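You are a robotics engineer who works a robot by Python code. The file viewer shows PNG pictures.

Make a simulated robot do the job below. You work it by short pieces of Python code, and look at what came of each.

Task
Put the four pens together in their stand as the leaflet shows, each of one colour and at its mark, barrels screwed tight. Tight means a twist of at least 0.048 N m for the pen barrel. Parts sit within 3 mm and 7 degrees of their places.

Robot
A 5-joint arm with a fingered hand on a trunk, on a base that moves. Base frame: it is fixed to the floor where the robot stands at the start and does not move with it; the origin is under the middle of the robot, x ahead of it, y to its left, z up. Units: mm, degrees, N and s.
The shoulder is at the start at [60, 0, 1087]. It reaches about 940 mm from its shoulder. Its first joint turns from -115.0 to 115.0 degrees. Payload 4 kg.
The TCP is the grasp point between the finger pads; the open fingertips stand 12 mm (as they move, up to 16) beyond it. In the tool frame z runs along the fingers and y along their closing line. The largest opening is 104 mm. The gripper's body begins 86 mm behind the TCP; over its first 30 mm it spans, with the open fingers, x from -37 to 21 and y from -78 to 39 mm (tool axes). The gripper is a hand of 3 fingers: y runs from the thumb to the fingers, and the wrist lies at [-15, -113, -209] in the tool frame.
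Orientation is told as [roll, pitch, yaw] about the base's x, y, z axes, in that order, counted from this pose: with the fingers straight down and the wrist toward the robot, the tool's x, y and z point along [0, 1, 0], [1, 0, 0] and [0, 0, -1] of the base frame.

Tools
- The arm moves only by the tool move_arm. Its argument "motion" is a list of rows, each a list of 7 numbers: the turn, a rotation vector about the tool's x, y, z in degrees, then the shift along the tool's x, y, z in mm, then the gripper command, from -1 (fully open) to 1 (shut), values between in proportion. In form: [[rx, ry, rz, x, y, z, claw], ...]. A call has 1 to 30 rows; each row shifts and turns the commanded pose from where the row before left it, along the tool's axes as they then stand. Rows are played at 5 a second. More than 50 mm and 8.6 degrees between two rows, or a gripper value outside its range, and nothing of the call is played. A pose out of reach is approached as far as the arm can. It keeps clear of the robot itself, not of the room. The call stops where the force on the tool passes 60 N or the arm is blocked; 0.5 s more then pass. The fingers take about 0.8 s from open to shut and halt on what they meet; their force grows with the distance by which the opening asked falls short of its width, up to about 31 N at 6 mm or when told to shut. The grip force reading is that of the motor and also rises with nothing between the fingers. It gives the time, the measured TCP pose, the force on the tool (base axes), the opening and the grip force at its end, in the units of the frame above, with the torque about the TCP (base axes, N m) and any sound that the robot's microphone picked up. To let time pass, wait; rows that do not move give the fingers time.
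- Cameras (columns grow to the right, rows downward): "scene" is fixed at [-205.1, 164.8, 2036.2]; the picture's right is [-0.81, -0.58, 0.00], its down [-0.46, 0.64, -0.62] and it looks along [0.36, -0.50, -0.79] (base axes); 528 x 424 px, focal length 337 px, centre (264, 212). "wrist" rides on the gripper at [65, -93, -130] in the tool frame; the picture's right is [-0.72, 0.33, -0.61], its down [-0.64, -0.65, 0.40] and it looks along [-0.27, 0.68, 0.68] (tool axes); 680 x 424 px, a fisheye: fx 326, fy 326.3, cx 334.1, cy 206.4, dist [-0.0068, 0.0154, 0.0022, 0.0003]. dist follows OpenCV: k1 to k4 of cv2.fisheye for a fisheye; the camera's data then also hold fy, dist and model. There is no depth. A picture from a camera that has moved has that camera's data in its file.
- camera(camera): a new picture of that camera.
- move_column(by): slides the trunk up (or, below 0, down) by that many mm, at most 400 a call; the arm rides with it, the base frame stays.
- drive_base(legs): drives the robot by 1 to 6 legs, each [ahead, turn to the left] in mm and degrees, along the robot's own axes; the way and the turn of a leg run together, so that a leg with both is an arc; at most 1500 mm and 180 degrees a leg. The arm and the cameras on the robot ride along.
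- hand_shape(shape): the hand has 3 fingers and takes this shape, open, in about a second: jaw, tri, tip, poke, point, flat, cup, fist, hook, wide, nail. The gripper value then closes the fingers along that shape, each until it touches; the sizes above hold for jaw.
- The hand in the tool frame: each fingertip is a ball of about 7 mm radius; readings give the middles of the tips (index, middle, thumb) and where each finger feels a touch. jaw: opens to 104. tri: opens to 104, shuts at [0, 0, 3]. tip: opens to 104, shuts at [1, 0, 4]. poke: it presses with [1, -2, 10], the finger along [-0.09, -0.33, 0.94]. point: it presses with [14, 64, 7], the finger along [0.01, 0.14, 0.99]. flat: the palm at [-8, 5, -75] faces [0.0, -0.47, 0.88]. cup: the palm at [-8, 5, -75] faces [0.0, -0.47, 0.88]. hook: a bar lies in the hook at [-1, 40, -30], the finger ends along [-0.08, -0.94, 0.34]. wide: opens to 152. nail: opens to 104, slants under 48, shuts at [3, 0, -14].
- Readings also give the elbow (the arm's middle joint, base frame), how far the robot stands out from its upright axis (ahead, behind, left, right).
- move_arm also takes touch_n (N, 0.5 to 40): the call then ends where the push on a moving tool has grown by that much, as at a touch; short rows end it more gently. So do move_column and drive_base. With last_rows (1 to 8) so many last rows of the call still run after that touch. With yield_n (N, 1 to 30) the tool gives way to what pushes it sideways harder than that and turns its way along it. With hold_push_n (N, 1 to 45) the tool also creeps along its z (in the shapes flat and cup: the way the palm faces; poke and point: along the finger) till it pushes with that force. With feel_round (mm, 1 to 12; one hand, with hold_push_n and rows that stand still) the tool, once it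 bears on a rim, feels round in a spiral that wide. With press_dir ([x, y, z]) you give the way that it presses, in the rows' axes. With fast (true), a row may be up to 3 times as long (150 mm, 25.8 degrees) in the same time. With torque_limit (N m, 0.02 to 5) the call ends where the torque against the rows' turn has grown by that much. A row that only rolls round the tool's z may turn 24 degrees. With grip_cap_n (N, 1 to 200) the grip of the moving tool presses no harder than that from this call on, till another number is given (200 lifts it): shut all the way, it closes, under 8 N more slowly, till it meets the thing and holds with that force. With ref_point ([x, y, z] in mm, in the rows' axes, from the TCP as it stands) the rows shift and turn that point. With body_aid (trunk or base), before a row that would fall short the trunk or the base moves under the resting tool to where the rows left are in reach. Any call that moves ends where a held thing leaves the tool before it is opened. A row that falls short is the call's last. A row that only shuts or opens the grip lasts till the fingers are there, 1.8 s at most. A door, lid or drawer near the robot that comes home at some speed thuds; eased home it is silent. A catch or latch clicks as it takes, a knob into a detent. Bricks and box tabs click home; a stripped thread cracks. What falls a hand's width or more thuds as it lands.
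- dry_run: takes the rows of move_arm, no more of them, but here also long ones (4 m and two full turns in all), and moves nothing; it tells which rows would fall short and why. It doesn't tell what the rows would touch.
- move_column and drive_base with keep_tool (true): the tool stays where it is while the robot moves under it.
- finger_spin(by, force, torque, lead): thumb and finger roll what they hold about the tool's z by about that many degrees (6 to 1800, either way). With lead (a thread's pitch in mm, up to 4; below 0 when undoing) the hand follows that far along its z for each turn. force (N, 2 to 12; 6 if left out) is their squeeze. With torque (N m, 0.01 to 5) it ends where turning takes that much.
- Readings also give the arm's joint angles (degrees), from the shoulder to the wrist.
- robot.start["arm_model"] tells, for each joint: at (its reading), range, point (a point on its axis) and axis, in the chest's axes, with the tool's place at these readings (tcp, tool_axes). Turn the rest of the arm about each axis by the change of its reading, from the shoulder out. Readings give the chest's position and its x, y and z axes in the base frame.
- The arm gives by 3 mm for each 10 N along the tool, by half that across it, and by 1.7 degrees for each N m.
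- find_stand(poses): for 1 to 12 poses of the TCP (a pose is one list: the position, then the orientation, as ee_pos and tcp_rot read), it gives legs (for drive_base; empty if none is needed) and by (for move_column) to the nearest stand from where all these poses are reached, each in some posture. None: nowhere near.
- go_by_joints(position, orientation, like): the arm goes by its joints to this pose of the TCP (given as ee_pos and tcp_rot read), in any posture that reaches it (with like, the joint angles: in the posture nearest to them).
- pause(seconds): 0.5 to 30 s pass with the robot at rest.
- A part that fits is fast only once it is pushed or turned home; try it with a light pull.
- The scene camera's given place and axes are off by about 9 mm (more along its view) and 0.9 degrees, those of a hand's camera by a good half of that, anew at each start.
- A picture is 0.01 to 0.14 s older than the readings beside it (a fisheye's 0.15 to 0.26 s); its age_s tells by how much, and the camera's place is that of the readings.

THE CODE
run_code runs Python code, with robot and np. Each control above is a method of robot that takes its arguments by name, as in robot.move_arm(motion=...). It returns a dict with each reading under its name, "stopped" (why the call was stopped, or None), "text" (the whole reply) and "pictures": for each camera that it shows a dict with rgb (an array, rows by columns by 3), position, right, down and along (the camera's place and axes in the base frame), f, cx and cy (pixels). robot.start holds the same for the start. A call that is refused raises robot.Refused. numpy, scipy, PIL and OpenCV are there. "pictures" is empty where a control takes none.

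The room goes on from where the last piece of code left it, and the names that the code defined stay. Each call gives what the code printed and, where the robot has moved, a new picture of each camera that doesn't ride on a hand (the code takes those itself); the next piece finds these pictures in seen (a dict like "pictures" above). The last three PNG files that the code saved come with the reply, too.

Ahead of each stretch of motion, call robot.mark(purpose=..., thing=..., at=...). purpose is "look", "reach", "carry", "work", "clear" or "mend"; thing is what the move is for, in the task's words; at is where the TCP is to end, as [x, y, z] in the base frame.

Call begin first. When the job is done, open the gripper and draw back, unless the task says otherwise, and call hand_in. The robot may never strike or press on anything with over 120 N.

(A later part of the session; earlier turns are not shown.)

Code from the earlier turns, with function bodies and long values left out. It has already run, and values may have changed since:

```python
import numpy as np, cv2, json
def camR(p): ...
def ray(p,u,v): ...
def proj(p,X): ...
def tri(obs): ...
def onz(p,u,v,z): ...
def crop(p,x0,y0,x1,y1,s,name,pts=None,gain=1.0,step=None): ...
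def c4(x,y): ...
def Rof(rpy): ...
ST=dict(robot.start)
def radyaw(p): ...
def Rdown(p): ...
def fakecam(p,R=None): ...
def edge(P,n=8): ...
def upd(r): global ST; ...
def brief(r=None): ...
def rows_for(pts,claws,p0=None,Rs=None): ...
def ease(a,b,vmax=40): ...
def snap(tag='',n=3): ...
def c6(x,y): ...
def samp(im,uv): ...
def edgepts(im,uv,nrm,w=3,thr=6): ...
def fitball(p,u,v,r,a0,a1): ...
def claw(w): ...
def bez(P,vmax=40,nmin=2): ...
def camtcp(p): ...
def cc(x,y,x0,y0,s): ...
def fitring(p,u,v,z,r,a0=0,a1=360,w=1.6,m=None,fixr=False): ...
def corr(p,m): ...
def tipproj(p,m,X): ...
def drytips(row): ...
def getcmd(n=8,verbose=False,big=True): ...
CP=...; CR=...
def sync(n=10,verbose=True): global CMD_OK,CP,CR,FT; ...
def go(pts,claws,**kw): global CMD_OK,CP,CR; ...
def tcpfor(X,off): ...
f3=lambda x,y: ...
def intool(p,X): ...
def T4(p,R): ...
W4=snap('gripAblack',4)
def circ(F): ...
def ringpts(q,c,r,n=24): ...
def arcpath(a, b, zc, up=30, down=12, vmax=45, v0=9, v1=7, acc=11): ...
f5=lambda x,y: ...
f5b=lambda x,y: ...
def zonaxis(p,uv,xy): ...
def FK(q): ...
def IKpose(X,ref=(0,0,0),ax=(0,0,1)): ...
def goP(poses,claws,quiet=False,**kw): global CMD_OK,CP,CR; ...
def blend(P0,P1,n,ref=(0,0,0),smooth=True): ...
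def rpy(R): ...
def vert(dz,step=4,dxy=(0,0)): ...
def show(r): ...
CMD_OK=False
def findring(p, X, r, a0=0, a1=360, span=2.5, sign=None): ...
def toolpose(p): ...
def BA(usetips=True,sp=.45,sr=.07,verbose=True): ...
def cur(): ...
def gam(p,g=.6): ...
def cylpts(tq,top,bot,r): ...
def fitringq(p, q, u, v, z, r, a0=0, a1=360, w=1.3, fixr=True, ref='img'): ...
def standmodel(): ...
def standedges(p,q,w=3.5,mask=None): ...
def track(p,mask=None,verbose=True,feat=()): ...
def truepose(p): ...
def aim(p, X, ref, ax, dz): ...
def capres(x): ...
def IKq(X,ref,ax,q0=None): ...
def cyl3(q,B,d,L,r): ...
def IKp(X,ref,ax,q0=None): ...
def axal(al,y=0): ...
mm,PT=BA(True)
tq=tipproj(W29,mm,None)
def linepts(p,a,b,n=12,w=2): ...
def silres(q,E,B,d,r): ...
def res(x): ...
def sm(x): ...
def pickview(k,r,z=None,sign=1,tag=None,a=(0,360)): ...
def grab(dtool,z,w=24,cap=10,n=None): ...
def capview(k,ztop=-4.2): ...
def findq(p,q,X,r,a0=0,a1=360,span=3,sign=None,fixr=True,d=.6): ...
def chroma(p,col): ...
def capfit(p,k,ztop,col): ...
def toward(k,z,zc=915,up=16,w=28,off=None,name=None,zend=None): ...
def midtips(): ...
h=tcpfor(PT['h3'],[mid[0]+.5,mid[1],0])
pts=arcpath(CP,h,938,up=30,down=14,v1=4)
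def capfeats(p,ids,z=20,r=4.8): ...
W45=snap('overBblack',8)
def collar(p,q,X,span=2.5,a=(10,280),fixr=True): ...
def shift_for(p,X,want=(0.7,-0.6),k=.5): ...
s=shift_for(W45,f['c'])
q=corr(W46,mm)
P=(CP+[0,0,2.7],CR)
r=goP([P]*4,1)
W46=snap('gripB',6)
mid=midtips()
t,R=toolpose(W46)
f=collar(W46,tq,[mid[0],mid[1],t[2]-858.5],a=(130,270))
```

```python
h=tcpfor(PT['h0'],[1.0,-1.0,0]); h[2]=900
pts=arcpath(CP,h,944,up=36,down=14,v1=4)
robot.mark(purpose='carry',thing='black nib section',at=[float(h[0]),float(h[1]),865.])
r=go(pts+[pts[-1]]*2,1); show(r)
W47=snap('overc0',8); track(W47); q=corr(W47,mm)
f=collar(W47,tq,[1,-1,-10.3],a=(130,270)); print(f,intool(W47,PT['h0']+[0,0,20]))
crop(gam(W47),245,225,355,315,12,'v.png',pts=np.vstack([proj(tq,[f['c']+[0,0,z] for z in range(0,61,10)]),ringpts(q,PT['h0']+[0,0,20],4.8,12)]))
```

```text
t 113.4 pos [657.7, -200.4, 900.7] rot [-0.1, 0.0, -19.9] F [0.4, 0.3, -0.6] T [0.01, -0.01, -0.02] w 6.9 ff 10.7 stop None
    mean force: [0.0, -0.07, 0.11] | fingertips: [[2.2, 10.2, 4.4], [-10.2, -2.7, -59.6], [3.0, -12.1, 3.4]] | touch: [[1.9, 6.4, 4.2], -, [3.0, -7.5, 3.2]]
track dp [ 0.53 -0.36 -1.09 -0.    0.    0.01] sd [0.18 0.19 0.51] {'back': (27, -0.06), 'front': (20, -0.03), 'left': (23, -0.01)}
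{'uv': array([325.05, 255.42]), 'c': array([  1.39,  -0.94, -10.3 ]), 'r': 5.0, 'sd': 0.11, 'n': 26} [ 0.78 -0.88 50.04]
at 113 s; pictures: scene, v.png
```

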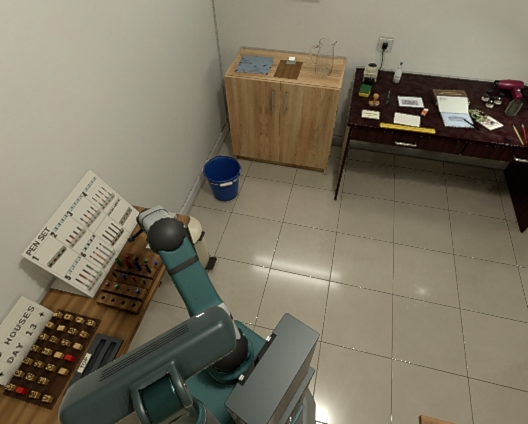

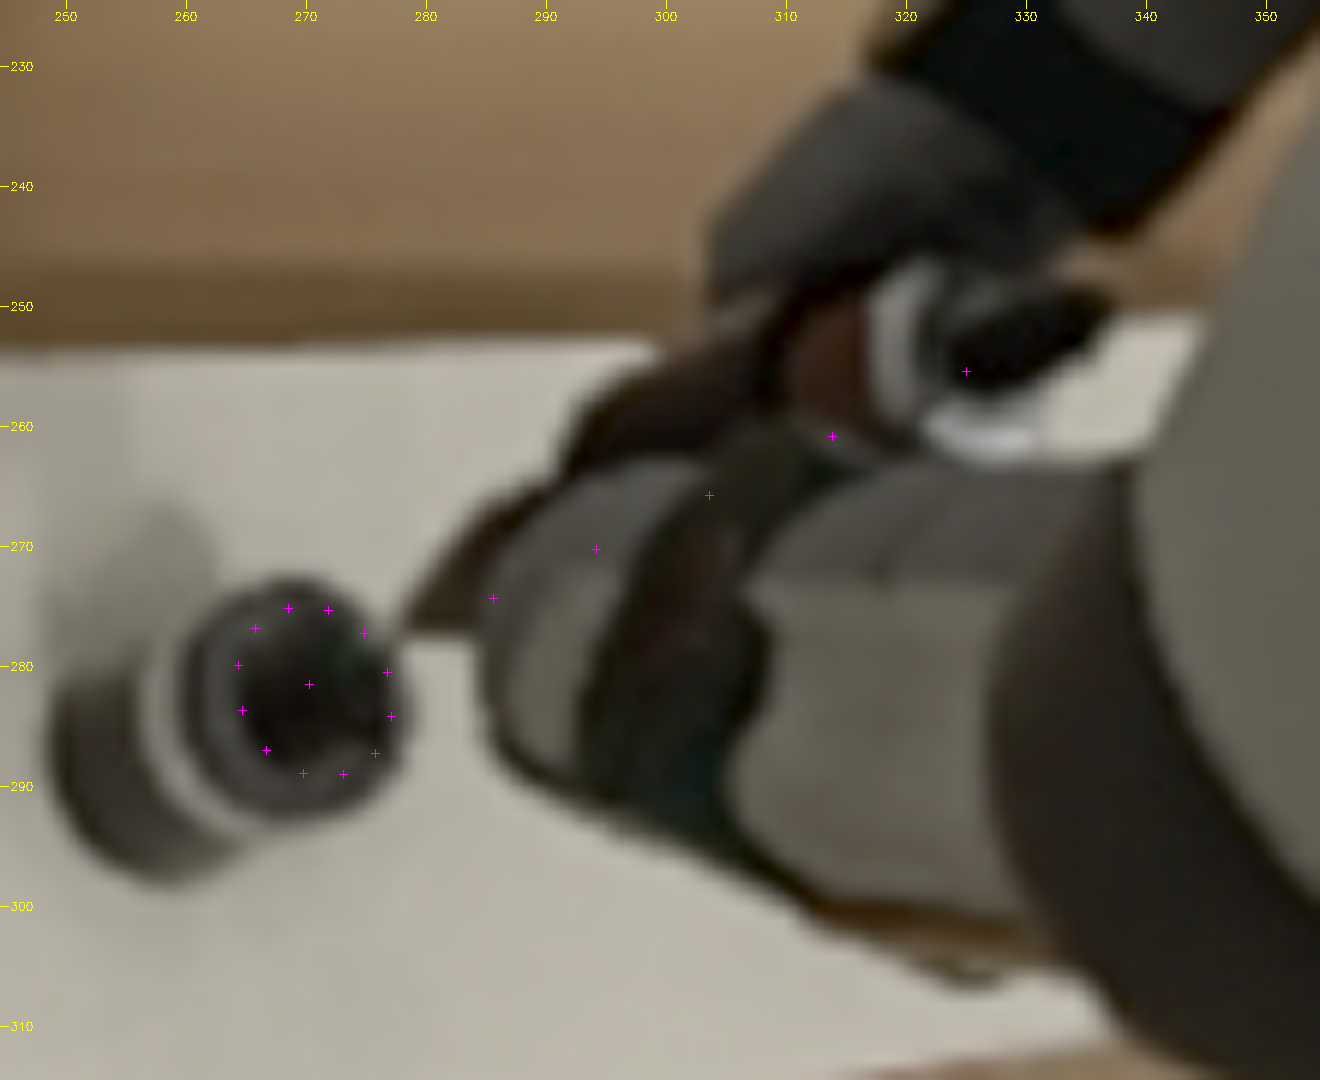

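```python
robot.mark(purpose='work',thing='black nib section',at=[float(CP[0]),float(CP[1]),861.])
print(onz(tq,277.5,277.4,41))
d=CR@np.array([-0.5,0,0]); zs=[3,8,13,18,23,28,32,36,39,42,44]
r=goP([(CP+d-[0,0,z],CR) for z in zs],1,touch_n=4.5); show(r)
W48=snap('inc0',5); track(W48); q=corr(W48,mm); t,R=truepose(W48)
f=collar(W48,tq,f['c'],a=(130,270)); print(t,f,zonaxis(W48,f['uv'],PT['h0']))
crop(gam(W48),255,225,355,315,11,'v.png',pts=np.vstack([ringpts(tq,f['c'],5,12),ringpts(q,PT['h0']+[0,0,20],6.8,12)]))
```

```text
[ 1.27  0.1  41.  ]
t 116.3 pos [658.8, -202.2, 859.7] rot [-0.2, 0.0, -19.9] F [-0.4, 0.6, 1.5] T [0.02, -0.01, 0.02] w 7.5 ff 11.1 stop stopped in row 11: the force on the tool changed by as much as was asked; the commanded pose now lies on the row's line, as far along as the tool got
    fingertips: [[2.2, 10.2, 4.4], [-10.2, -2.7, -59.6], [1.9, -11.8, 3.0]] | touch: [[2.1, 5.3, 4.6], -, [1.9, -7.1, 2.6]] | heard: snap | stopped in row 11: the force on the tool changed by as much as was asked; the commanded pose now lies on the row's line, as far along as the tool got
track dp [-0.03 -0.15 -0.67  0.    0.01 -0.  ] sd [0.18 0.18 0.45] {'back': (19, -0.01), 'front': (9, -0.03), 'left': (23, 0.02)}
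[ 658.95 -202.22  859.62] {'uv': array([325.02, 254.35]), 'c': array([  1.66,  -0.42, -10.3 ]), 'r': 5.0, 'sd': 0.14, 'n': 22} (np.float64(871.6594958235435), np.float64(1.3964312169342017))
at 116 s; pictures: scene, v.png
```

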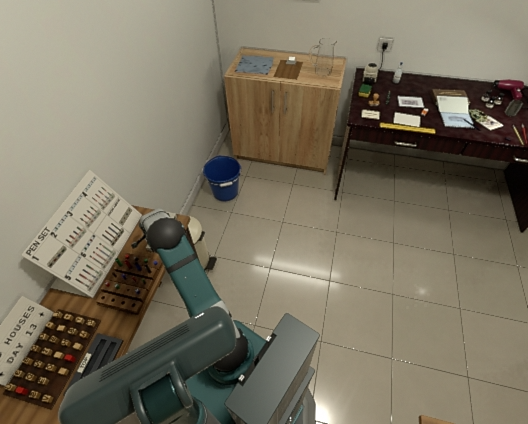

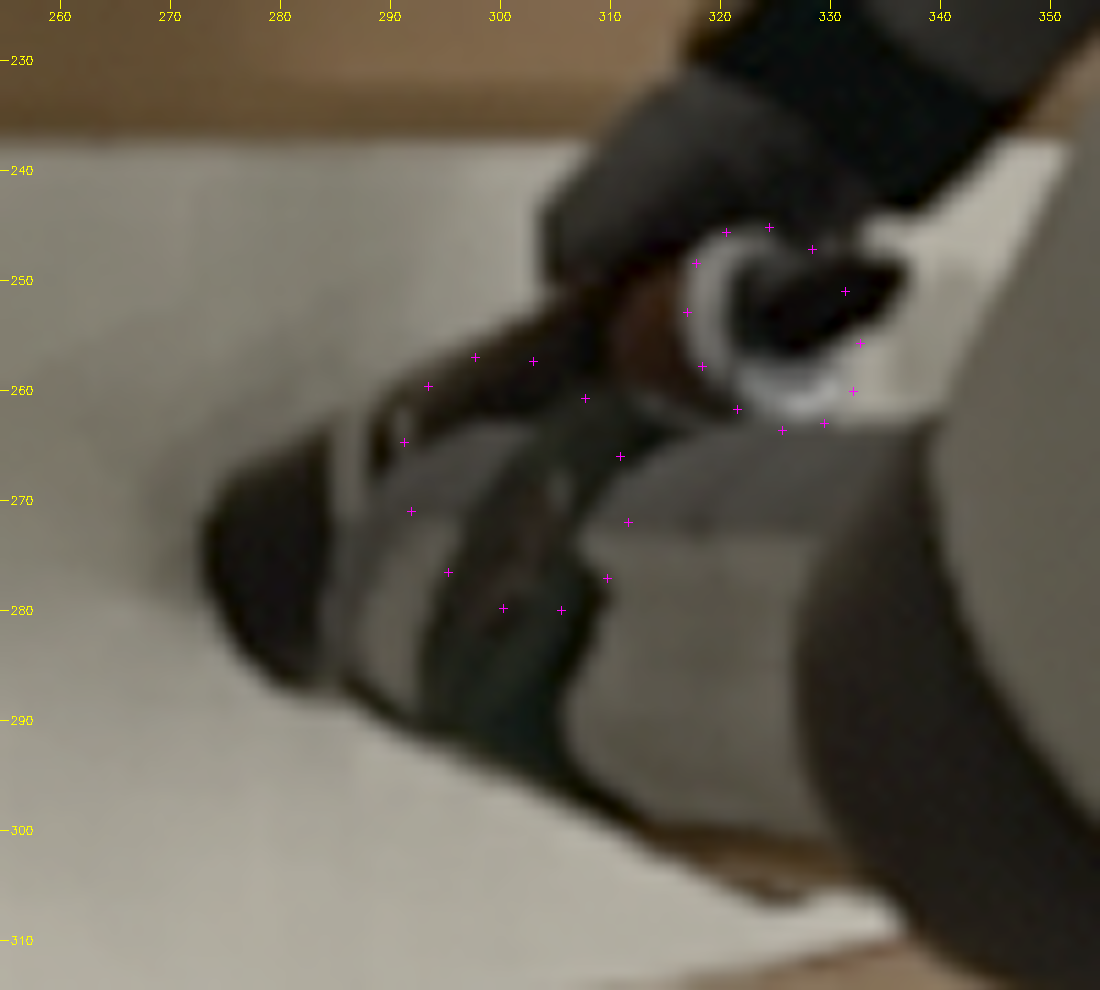

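```python
sync()
ps=vert(3.5,1.8); r=goP(ps+[ps[-1]]*2,1); show(r)
W49=snap('pullc0',5); track(W49); q=corr(W49,mm); t,R=truepose(W49)
f=collar(W49,tq,f['c'],a=(130,270)); print(t,f,zonaxis(W49,f['uv'],PT['h0']))
a=np.hstack([gam(w)[235:305,260:340] for w in (W48,W49)]); crop(a,0,0,160,70,9,'v.png')
```

```text
cmd [ 657.58 -201.94  859.13] [  0.01  -0.01 -19.85] tips [  1.91  10.     4.12  -8.93  -1.94 -59.1    1.92 -12.02   3.1 ] rms 0.28
t 117.2 pos [657.5, -200.8, 862.5] rot [-0.2, 0.0, -19.9] F [0.1, 0.1, -0.3] T [0.0, -0.02, -0.03] w 7.6 ff 11.0 stop None
    mean force: [-0.27, -0.28, -0.06] | fingertips: [[2.2, 10.2, 4.4], [-10.2, -2.7, -59.6], [1.9, -11.8, 3.0]] | touch: [[1.9, 6.9, 4.2], -, [2.6, -7.2, 3.1]]
track dp [ 0.51 -0.43 -0.24  0.    0.01 -0.01] sd [0.19 0.19 0.45] {'back': (19, -0.02), 'front': (9, -0.07), 'left': (23, -0.04)}
[ 657.93 -201.21  862.02] {'uv': array([324.96, 255.24]), 'c': array([  1.48,  -0.89, -10.3 ]), 'r': 5.0, 'sd': 0.13, 'n': 27} (np.float64(872.1020394788122), np.float64(0.863732405366738))
at 117 s; pictures: scene, v.png
```

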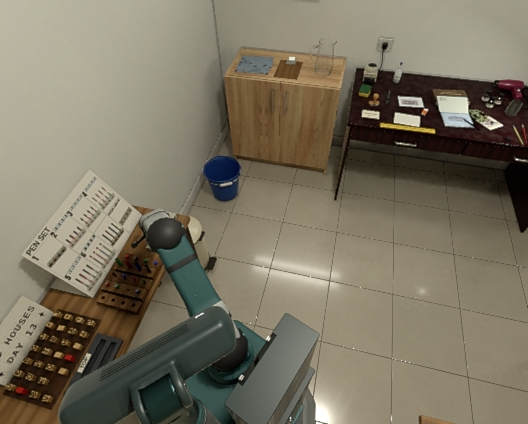

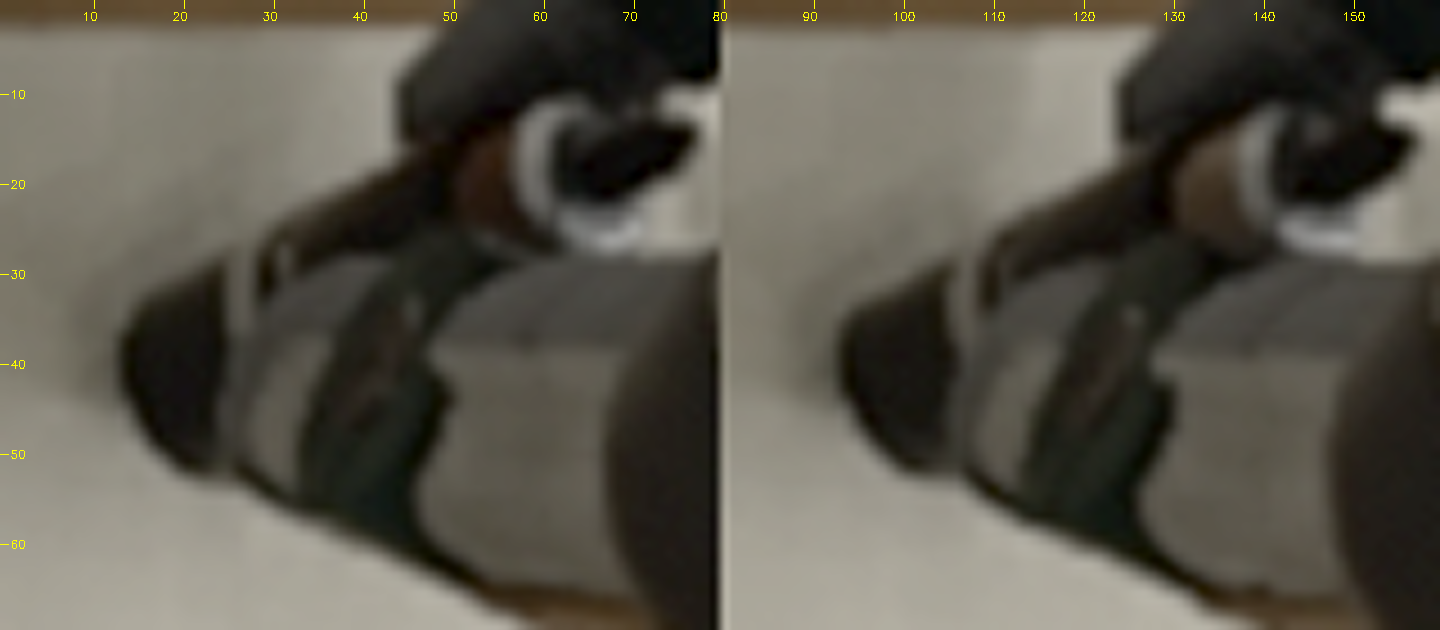

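```python
ps=vert(4.5,2.3); r=goP(ps+[ps[-1]]*2,1); show(r)
W50=snap('pullc0b',5); track(W50); q=corr(W50,mm); t,R=truepose(W50)
f=collar(W50,tq,f['c'],a=(130,270)); print(t,f,zonaxis(W50,f['uv'],PT['h0']))
a=np.hstack([gam(w)[235:305,260:340] for w in (W48,W50)]); crop(a,0,0,160,70,9,'v.png')
```

```text
t 118.1 pos [658.6, -201.0, 865.5] rot [-0.2, 0.0, -19.9] F [-0.1, -0.9, 0.6] T [-0.03, -0.03, 0.01] w 7.6 ff 10.8 stop None
    mean force: [0.25, -0.03, 0.13] | fingertips: [[2.2, 10.2, 4.4], [-10.2, -2.7, -59.6], [1.9, -11.8, 3.0]] | touch: [[1.7, 5.8, 3.3], -, [2.0, -7.4, 2.9]]
track dp [-0.23 -0.8  -0.08 -0.    0.01  0.01] sd [0.17 0.17 0.4 ] {'back': (20, -0.0), 'front': (10, -0.03), 'left': (23, -0.05)}
[ 658.24 -201.83  866.04] {'uv': array([325.06, 255.26]), 'c': array([  1.42,  -0.86, -10.3 ]), 'r': 5.0, 'sd': 0.13, 'n': 26} (np.float64(876.9336307190671), np.float64(0.6731393150090089))
at 118 s; pictures: scene, v.png
```

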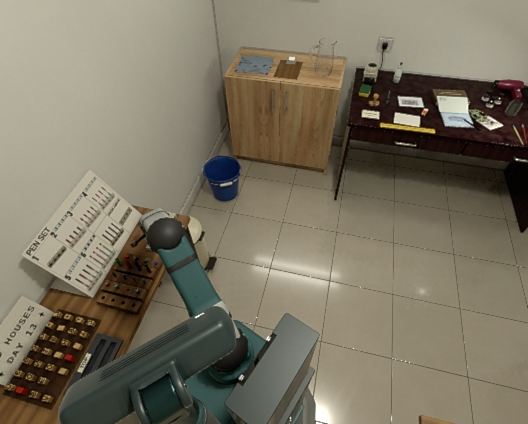

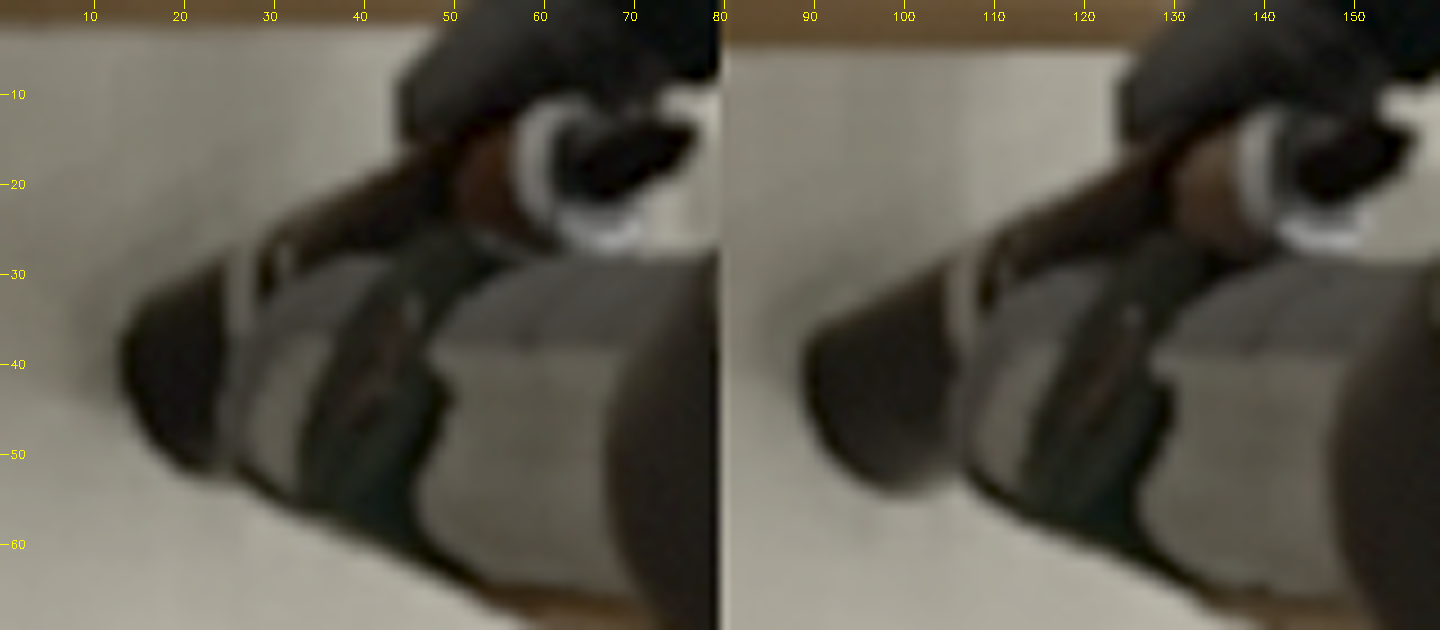

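```python
def release(name,dz=0,w=26):
    if not CMD_OK: sync(verbose=False)
    robot.mark(purpose='clear',thing=name,at=[float(CP[0]),float(CP[1]),float(CP[2]+30)])
    ps=vert(dz,3.5) if abs(dz)>.2 else [(CP,CR)]
    r=goP(ps+[ps[-1]]*2,[1]*len(ps)+[claw(w)]*2); show(r)
release('black nib section',-7)
NAMES={'black':0,'red':1,'blue':2,'green':3}
def secpick(col):
    k='B'+col; toward(k,872,zc=912,up=26,name=col+' nib section',zend=850.5,off=np.array([.3,-.6,0]))
    p=snap('over'+k,6); q=corr(p,mm); f=collar(p,q,np.r_[PT[k][:2],858.5],a=(30,300)); print(f,f['c']-PT[k])
    crop(gam(p,.6),260,215,360,305,9,'v.png',pts=np.vstack([ringpts(q,f['c'],5,12),proj(tq,ST['fingertips'])]))
    return shift_for(p,f['c'])
s=secpick('red')
```

```text
t 119.9 pos [657.2, -201.4, 859.8] rot [-0.2, 0.0, -19.9] F [0.8, -0.6, -0.5] T [-0.01, 0.01, 0.02] w 27.1 ff 0.2 stop None
    mean force: [0.13, 0.05, 0.19] | fingertips: [[-0.2, 21.1, 3.4], [-8.6, -4.4, -48.3], [0.3, -21.4, 3.6]]
t 123.0 pos [656.2, 37.5, 873.2] rot [-0.1, 0.3, 2.3] F [-0.9, -0.2, 0.9] T [0.02, 0.0, 0.0] w 27.6 ff 0.0 stop None
    mean force: [-0.32, -0.11, -0.39] | fingertips: [[-0.2, 21.1, 3.4], [-8.9, -4.4, -47.3], [-0.3, -21.9, 3.3]]
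{'uv': array([301.1 , 269.52]), 'c': array([654.53,  37.82, 858.5 ]), 'r': 5.0, 'sd': 0.13, 'n': 42} [-1.08 -0.18 -7.2 ]
in tool [-0.17 -0.88 14.52] cmd-read(tool) [-0.36  0.76  1.02] shift [-0.69 -0.66]
at 123 s; pictures: scene, v.png
```

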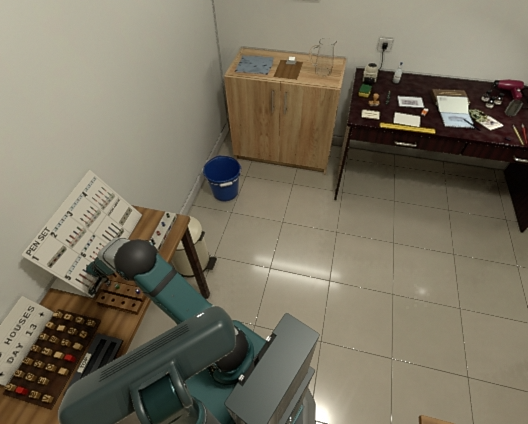

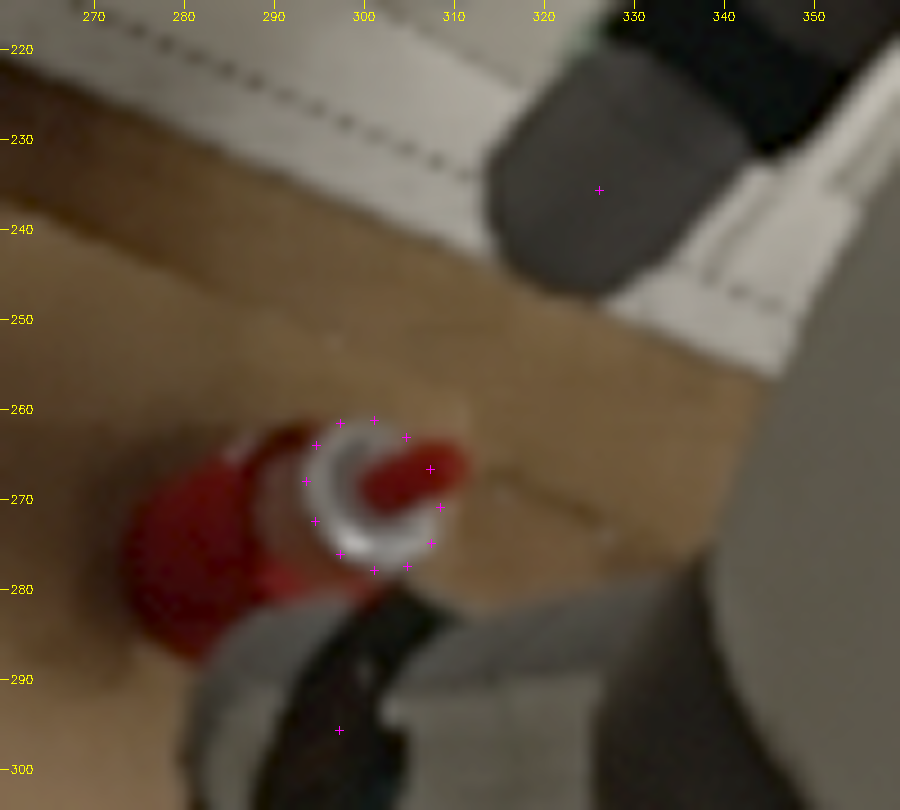

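```python
def seccarry(col,s):
    i=NAMES[col]; k='h%d'%i
    p=grab(s,850.7,cap=11); assert 4.5<ST['gripper_width']<12 and ST['finger_force']>8
    mid=midtips(); zc=toolpose(p)[0][2]-858.5
    h=tcpfor(PT[k],[mid[0],mid[1]+.4,0]); h[2]=897
    pts=arcpath(CP,h,944,up=36,down=12,v1=4)
    robot.mark(purpose='carry',thing=col+' nib section',at=[float(h[0]),float(h[1]),862.])
    r=go(pts+[pts[-1]]*2,1); show(r)
    p=snap('overc%d'%i,6); track(p); q=corr(p,mm); mid=midtips()
    f=collar(p,tq,[mid[0],mid[1],zc],a=(130,270))
    c=findq(chroma(p,col),q,PT[k]+[0,0,20],4.8,70,280,sign=1,span=2); ct=intool(p,c['c'])
    print('collar',f['c'],'mid',mid,'cap seen-map',c['c']-PT[k],'cap in tool',ct,'map in tool',intool(p,PT[k]+[0,0,20]),'cmd-true',truepose(p)[1].T@(CP-truepose(p)[0]))
    crop(gam(p),245,225,355,315,12,'v.png',pts=np.vstack([proj(tq,[f['c']+[0,0,z] for z in range(0,51,10)]),ringpts(q,c['c'],4.8,12)]))
    return p,f['c'],ct
W51,fc,ct=seccarry('red',s)
```

```text
t 125.4 pos [655.3, 37.8, 852.5] rot [-0.1, 0.1, 2.4] F [-0.4, 0.6, 0.3] T [-0.01, 0.01, -0.03] w 10.6 ff 11.0 stop None
    mean force: [0.1, 0.05, 0.34] | fingertips: [[1.2, 10.8, 3.9], [-8.4, -4.1, -51.4], [0.1, -11.8, 1.3]] | touch: [[0.8, 6.4, 3.9], -, [0.9, -7.0, 3.0]]
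read [654.85  37.78 852.24] cmd [655.59  37.   850.7 ]
t 128.9 pos [676.3, -247.5, 897.5] rot [0.0, 0.1, -23.3] F [-0.1, 0.4, 0.5] T [-0.03, 0.01, 0.03] w 10.6 ff 11.2 stop None
    mean force: [-0.65, 0.18, 0.0] | fingertips: [[1.2, 10.8, 3.9], [-8.2, -2.6, -57.8], [0.1, -11.8, 1.3]] | touch: [[1.2, 6.5, 4.2], -, [1.1, -6.9, 3.5]]
track dp [-0.72 -0.23  0.27  0.01  0.01 -0.03] sd [0.11 0.11 0.3 ] {'back': (53, 0.03), 'front': (44, -0.01), 'left': (23, -0.03)}
collar [-0.11  1.13 -6.26] mid [ 0.65 -0.5   2.6 ] cap seen-map [-0.31  0.32 20.  ] cap in tool [ 1.12 -0.99 48.44] map in tool [ 0.95 -0.59 48.44] cmd-true [ 0.31 -0.55  0.28]
at 129 s; pictures: scene, v.png
```

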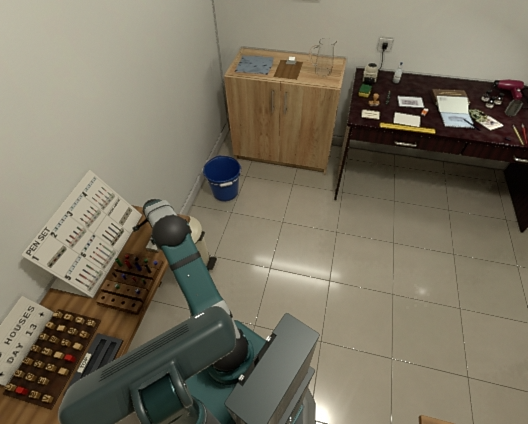

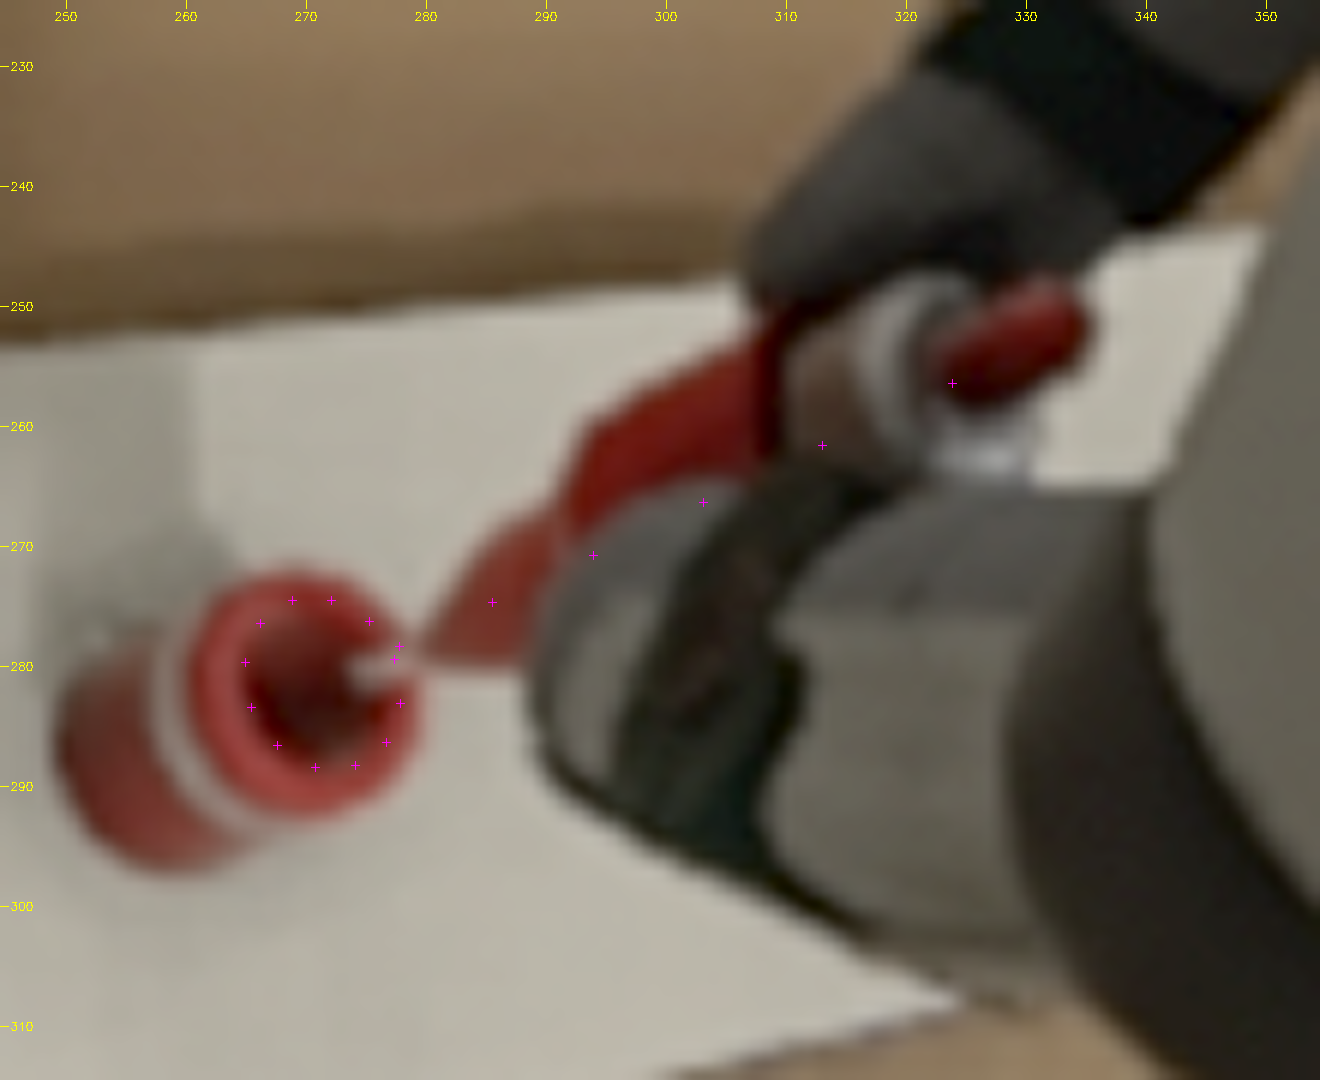

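```python
def secinsert(col,dt):
    robot.mark(purpose='work',thing=col+' nib section',at=[float(CP[0]),float(CP[1]),861.])
    d=CR@np.array([dt[0],dt[1],0]); zs=[3,8,13,18,23,28,32,35,38,41]
    r=goP([(CP+d-[0,0,z],CR) for z in zs],1,touch_n=6); show(r)
    return 'snap' in r['text']
ok=secinsert('red',(.4,-.2))
W52=snap('inc1',5); track(W52); q=corr(W52,mm)
crop(gam(W52),255,225,355,315,9,'w.png',pts=np.vstack([ringpts(q,PT['h1']+[0,0,42],5,12)]))
if ok:
    release('red nib section',1); s=secpick('blue')
```

```text
t 131.6 pos [676.1, -247.6, 862.0] rot [0.0, 0.1, -23.2] F [-0.1, -0.9, 2.9] T [-0.02, 0.0, -0.01] w 11.3 ff 10.6 stop stopped in row 10: the force on the tool changed by as much as was asked; the commanded pose now lies on the row's line, as far along as the tool got
    fingertips: [[1.2, 10.8, 3.9], [-8.2, -2.6, -57.8], [0.1, -11.8, 1.3]] | touch: [[0.8, 7.4, 4.5], -, [1.0, -5.9, 2.6]] | heard: snap | stopped in row 10: the force on the tool changed by as much as was asked; the commanded pose now lies on the row's line, as far along as the tool got
track dp [ 0.77  0.33 -0.04  0.    0.    0.  ] sd [0.09 0.07 0.25] {'back': (45, 0.02), 'front': (33, -0.03), 'left': (23, 0.01)}
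t 133.3 pos [676.2, -246.0, 861.1] rot [0.1, 0.1, -23.2] F [-0.2, -0.4, 0.1] T [0.0, 0.0, 0.01] w 28.1 ff 0.2 stop None
    mean force: [-0.21, -0.2, 0.22] | fingertips: [[0.1, 20.0, 4.7], [-9.3, -3.2, -49.6], [0.7, -21.2, 1.7]]
t 136.6 pos [535.1, -8.4, 871.4] rot [-0.1, -0.2, -2.8] F [0.3, -0.3, -0.6] T [0.03, -0.02, 0.02] w 29.4 ff 0.0 stop None
    mean force: [-0.14, 0.6, 0.13] | fingertips: [[-0.3, 21.5, 4.1], [-8.3, -4.0, -47.5], [-0.7, -21.2, 2.7]]
{'uv': array([303.64, 267.08]), 'c': array([535.29,  -8.64, 858.5 ]), 'r': 5.0, 'sd': 0.18, 'n': 40} [ 0.5   0.08 -7.26]
in tool [-0.13  0.26 12.61] cmd-read(tool) [-0.55  0.41 -0.88] shift [-0.55  0.66]
at 137 s; pictures: scene, w.png, v.png
```

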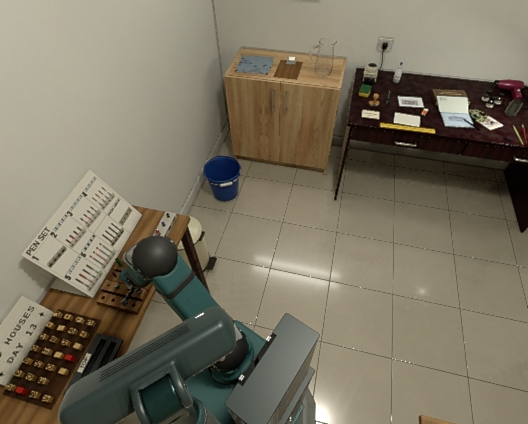

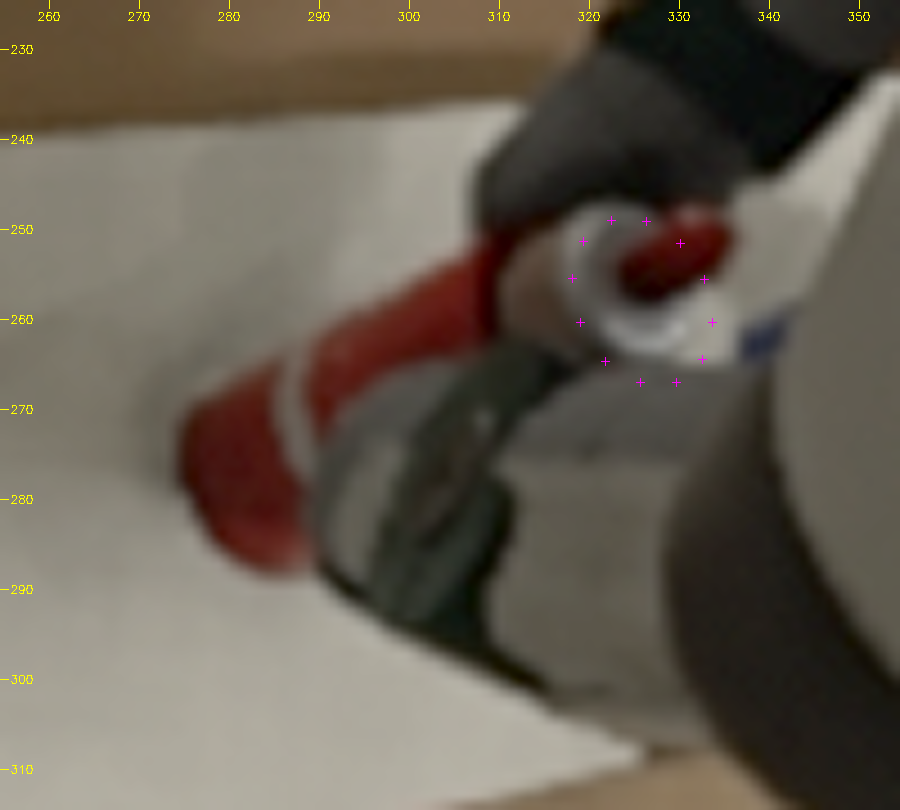

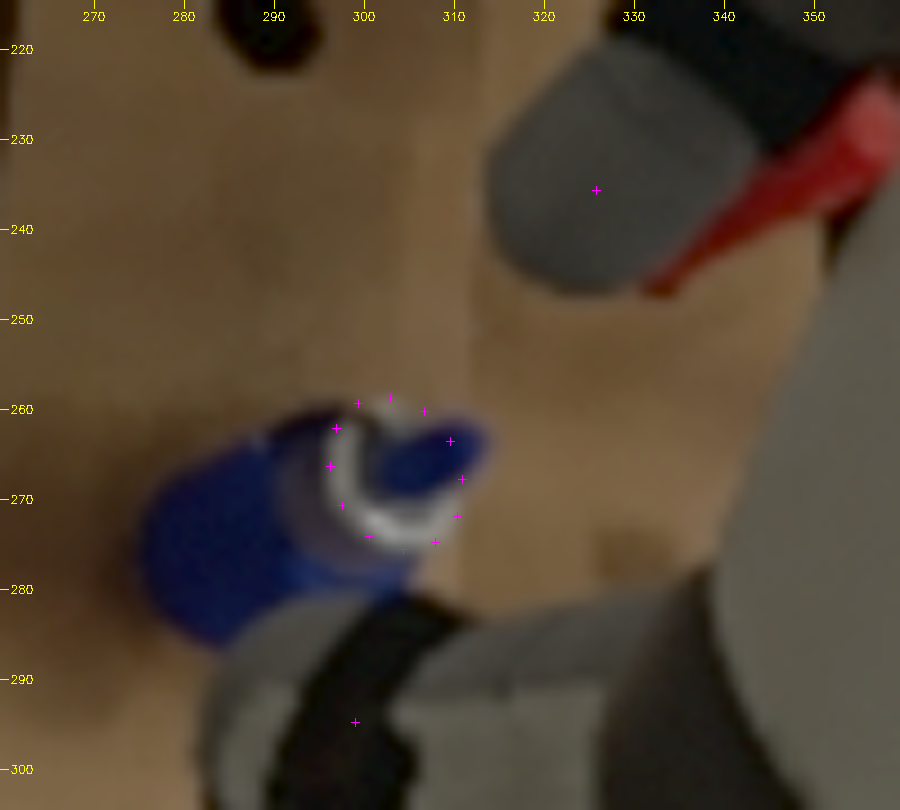

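```python
import inspect
def seccarry(col,s):
    i=NAMES[col]; k='h%d'%i
    p=grab(s,850.7,cap=11); assert 4.5<ST['gripper_width']<12.5 and ST['finger_force']>8
    mid=midtips(); zc=-8.
    h=tcpfor(PT[k],[mid[0],mid[1]+.4,0]); h[2]=899.5
    pts=arcpath(CP,h,944,up=36,down=12,v1=4)
    robot.mark(purpose='carry',thing=col+' nib section',at=[float(h[0]),float(h[1]),862.])
    r=go(pts+[pts[-1]]*2,1); show(r)
    p=snap('overc%d'%i,6); track(p); q=corr(p,mm); mid=midtips()
    f=collar(p,tq,[mid[0],mid[1],zc],a=(130,270))
    c=findq(chroma(p,col),q,PT[k]+[0,0,20],4.8,70,280,sign=1,span=2); ct=intool(p,c['c'])
    print('collar',f['c'],'mid',mid,'cap seen-map',c['c']-PT[k],'cap in tool',ct,'map in tool',intool(p,PT[k]+[0,0,20]),'cmd-true',truepose(p)[1].T@(CP-truepose(p)[0]))
    crop(gam(p),245,225,355,315,12,'v.png',pts=np.vstack([proj(tq,[[ct[0],ct[1],z] for z in (-8,12,32,42,46)]),ringpts(q,c['c'],4.8,12)]))
    return p,f['c'],ct
W53,fc,ct=seccarry('blue',s)
```

```text
t 139.0 pos [535.1, -8.5, 850.6] rot [-0.1, -0.2, -2.8] F [-0.6, 0.5, -0.7] T [0.03, 0.02, -0.01] w 7.0 ff 10.6 stop None
    mean force: [-0.04, -0.05, 0.28] | fingertips: [[1.5, 10.1, 4.2], [-9.0, -3.2, -52.2], [1.0, -11.7, 3.0]] | touch: [[-0.5, 6.6, 2.7], -, [0.9, -7.1, 3.5]]
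read [535.59  -9.01 851.3 ] cmd [536.01  -9.63 850.7 ]
t 143.0 pos [693.6, -294.6, 899.2] rot [0.0, -0.1, -26.2] F [0.0, 0.5, -0.2] T [0.0, 0.01, 0.02] w 6.5 ff 11.2 stop None
    mean force: [-0.06, -0.34, -0.16] | fingertips: [[1.5, 10.1, 4.2], [-8.3, -2.2, -60.1], [1.0, -11.7, 3.0]] | touch: [[0.6, 6.6, 4.0], -, [1.2, -7.2, 3.0]]
track dp [-0.37  0.19 -0.14  0.02  0.01 -0.04] sd [0.11 0.12 0.25] {'back': (81, -0.01), 'front': (68, 0.01), 'left': (23, 0.0)}
collar [ 1.07 -1.14 -8.  ] mid [ 1.25 -0.8   3.6 ] cap seen-map [-0.5   0.04 20.  ] cap in tool [ 0.95 -1.25 50.56] map in tool [ 1.13 -0.79 50.56] cmd-true [-0.12 -0.29 -0.1 ]
at 143 s; pictures: scene, v.png
```

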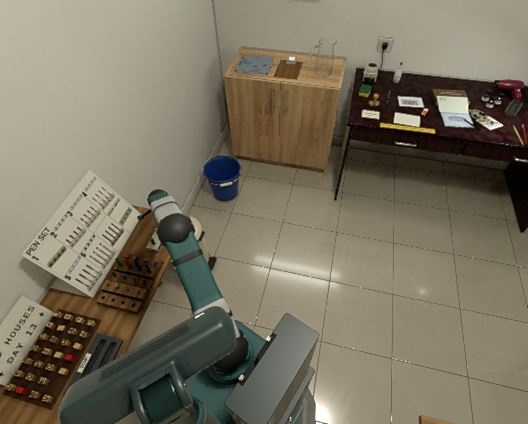

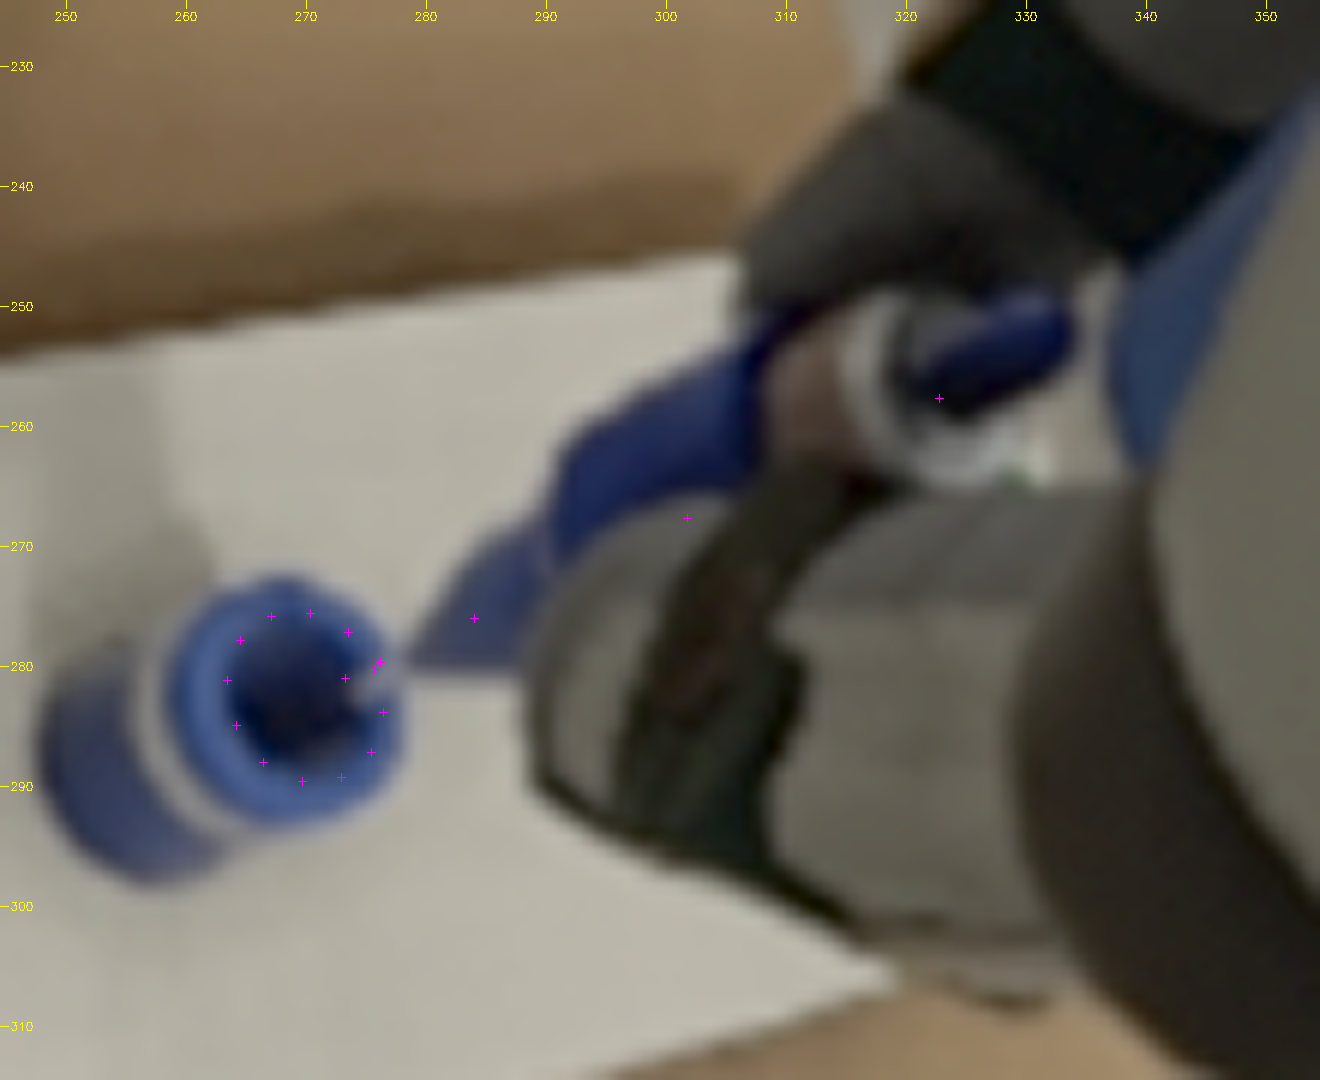

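```python
def secinsert(col,dt):
    robot.mark(purpose='work',thing=col+' nib section',at=[float(CP[0]),float(CP[1]),861.])
    d=CR@np.array([dt[0],dt[1],0]); zs=[4,9,14,19,24,29,33,37,40,43,45]
    r=goP([(CP+d-[0,0,z],CR) for z in zs],1,touch_n=6); show(r)
    return 'snap' in r['text']
ok=secinsert('blue',(.2,0))
W54=snap('inc2',5); track(W54); q=corr(W54,mm)
crop(gam(W54),255,225,355,315,9,'w.png',pts=np.vstack([ringpts(q,PT['h2']+[0,0,42],5,12)]))
if ok:
    release('blue nib section',1); s=secpick('green')
```

```text
t 145.7 pos [693.7, -294.9, 862.0] rot [0.0, -0.2, -26.2] F [0.3, 0.4, 2.0] T [0.04, -0.01, 0.0] w 7.0 ff 11.2 stop stopped in row 11: the force on the tool changed by as much as was asked; the commanded pose now lies on the row's line, as far along as the tool got
    fingertips: [[1.5, 10.1, 4.2], [-8.3, -2.2, -60.1], [1.1, -12.0, 3.1]] | touch: [[-0.3, 6.1, 4.0], -, [1.1, -6.9, 3.0]] | heard: snap | stopped in row 11: the force on the tool changed by as much as was asked; the commanded pose now lies on the row's line, as far along as the tool got
track dp [ 0.42 -0.22  0.31  0.02  0.   -0.01] sd [0.07 0.08 0.2 ] {'back': (72, -0.0), 'front': (58, -0.01), 'left': (23, 0.0)}
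t 147.4 pos [692.6, -294.3, 862.7] rot [0.0, -0.1, -26.2] F [-0.2, 0.3, -0.6] T [0.03, -0.02, -0.05] w 25.7 ff 0.0 stop None
    mean force: [0.16, -0.07, -0.32] | fingertips: [[0.3, 21.2, 4.3], [-8.6, -4.2, -47.7], [-0.2, -20.8, 2.9]]
t 150.9 pos [613.6, 21.6, 871.7] rot [0.0, 0.0, 0.8] F [-0.9, -0.1, -0.4] T [-0.02, 0.03, 0.0] w 27.3 ff 0.2 stop None
    mean force: [0.14, -0.24, 0.12] | fingertips: [[0.3, 21.2, 4.3], [-9.0, -4.0, -46.4], [0.5, -22.0, 2.4]]
{'uv': array([302.15, 265.86]), 'c': array([614.08,  22.55, 858.5 ]), 'r': 5.0, 'sd': 0.15, 'n': 43} [-1.06  0.27 -7.23]
in tool [ 0.77  0.68 13.23] cmd-read(tool) [ 0.18  2.33 -0.27] shift [-0.02  0.12]
at 151 s; pictures: scene, w.png, v.png
```

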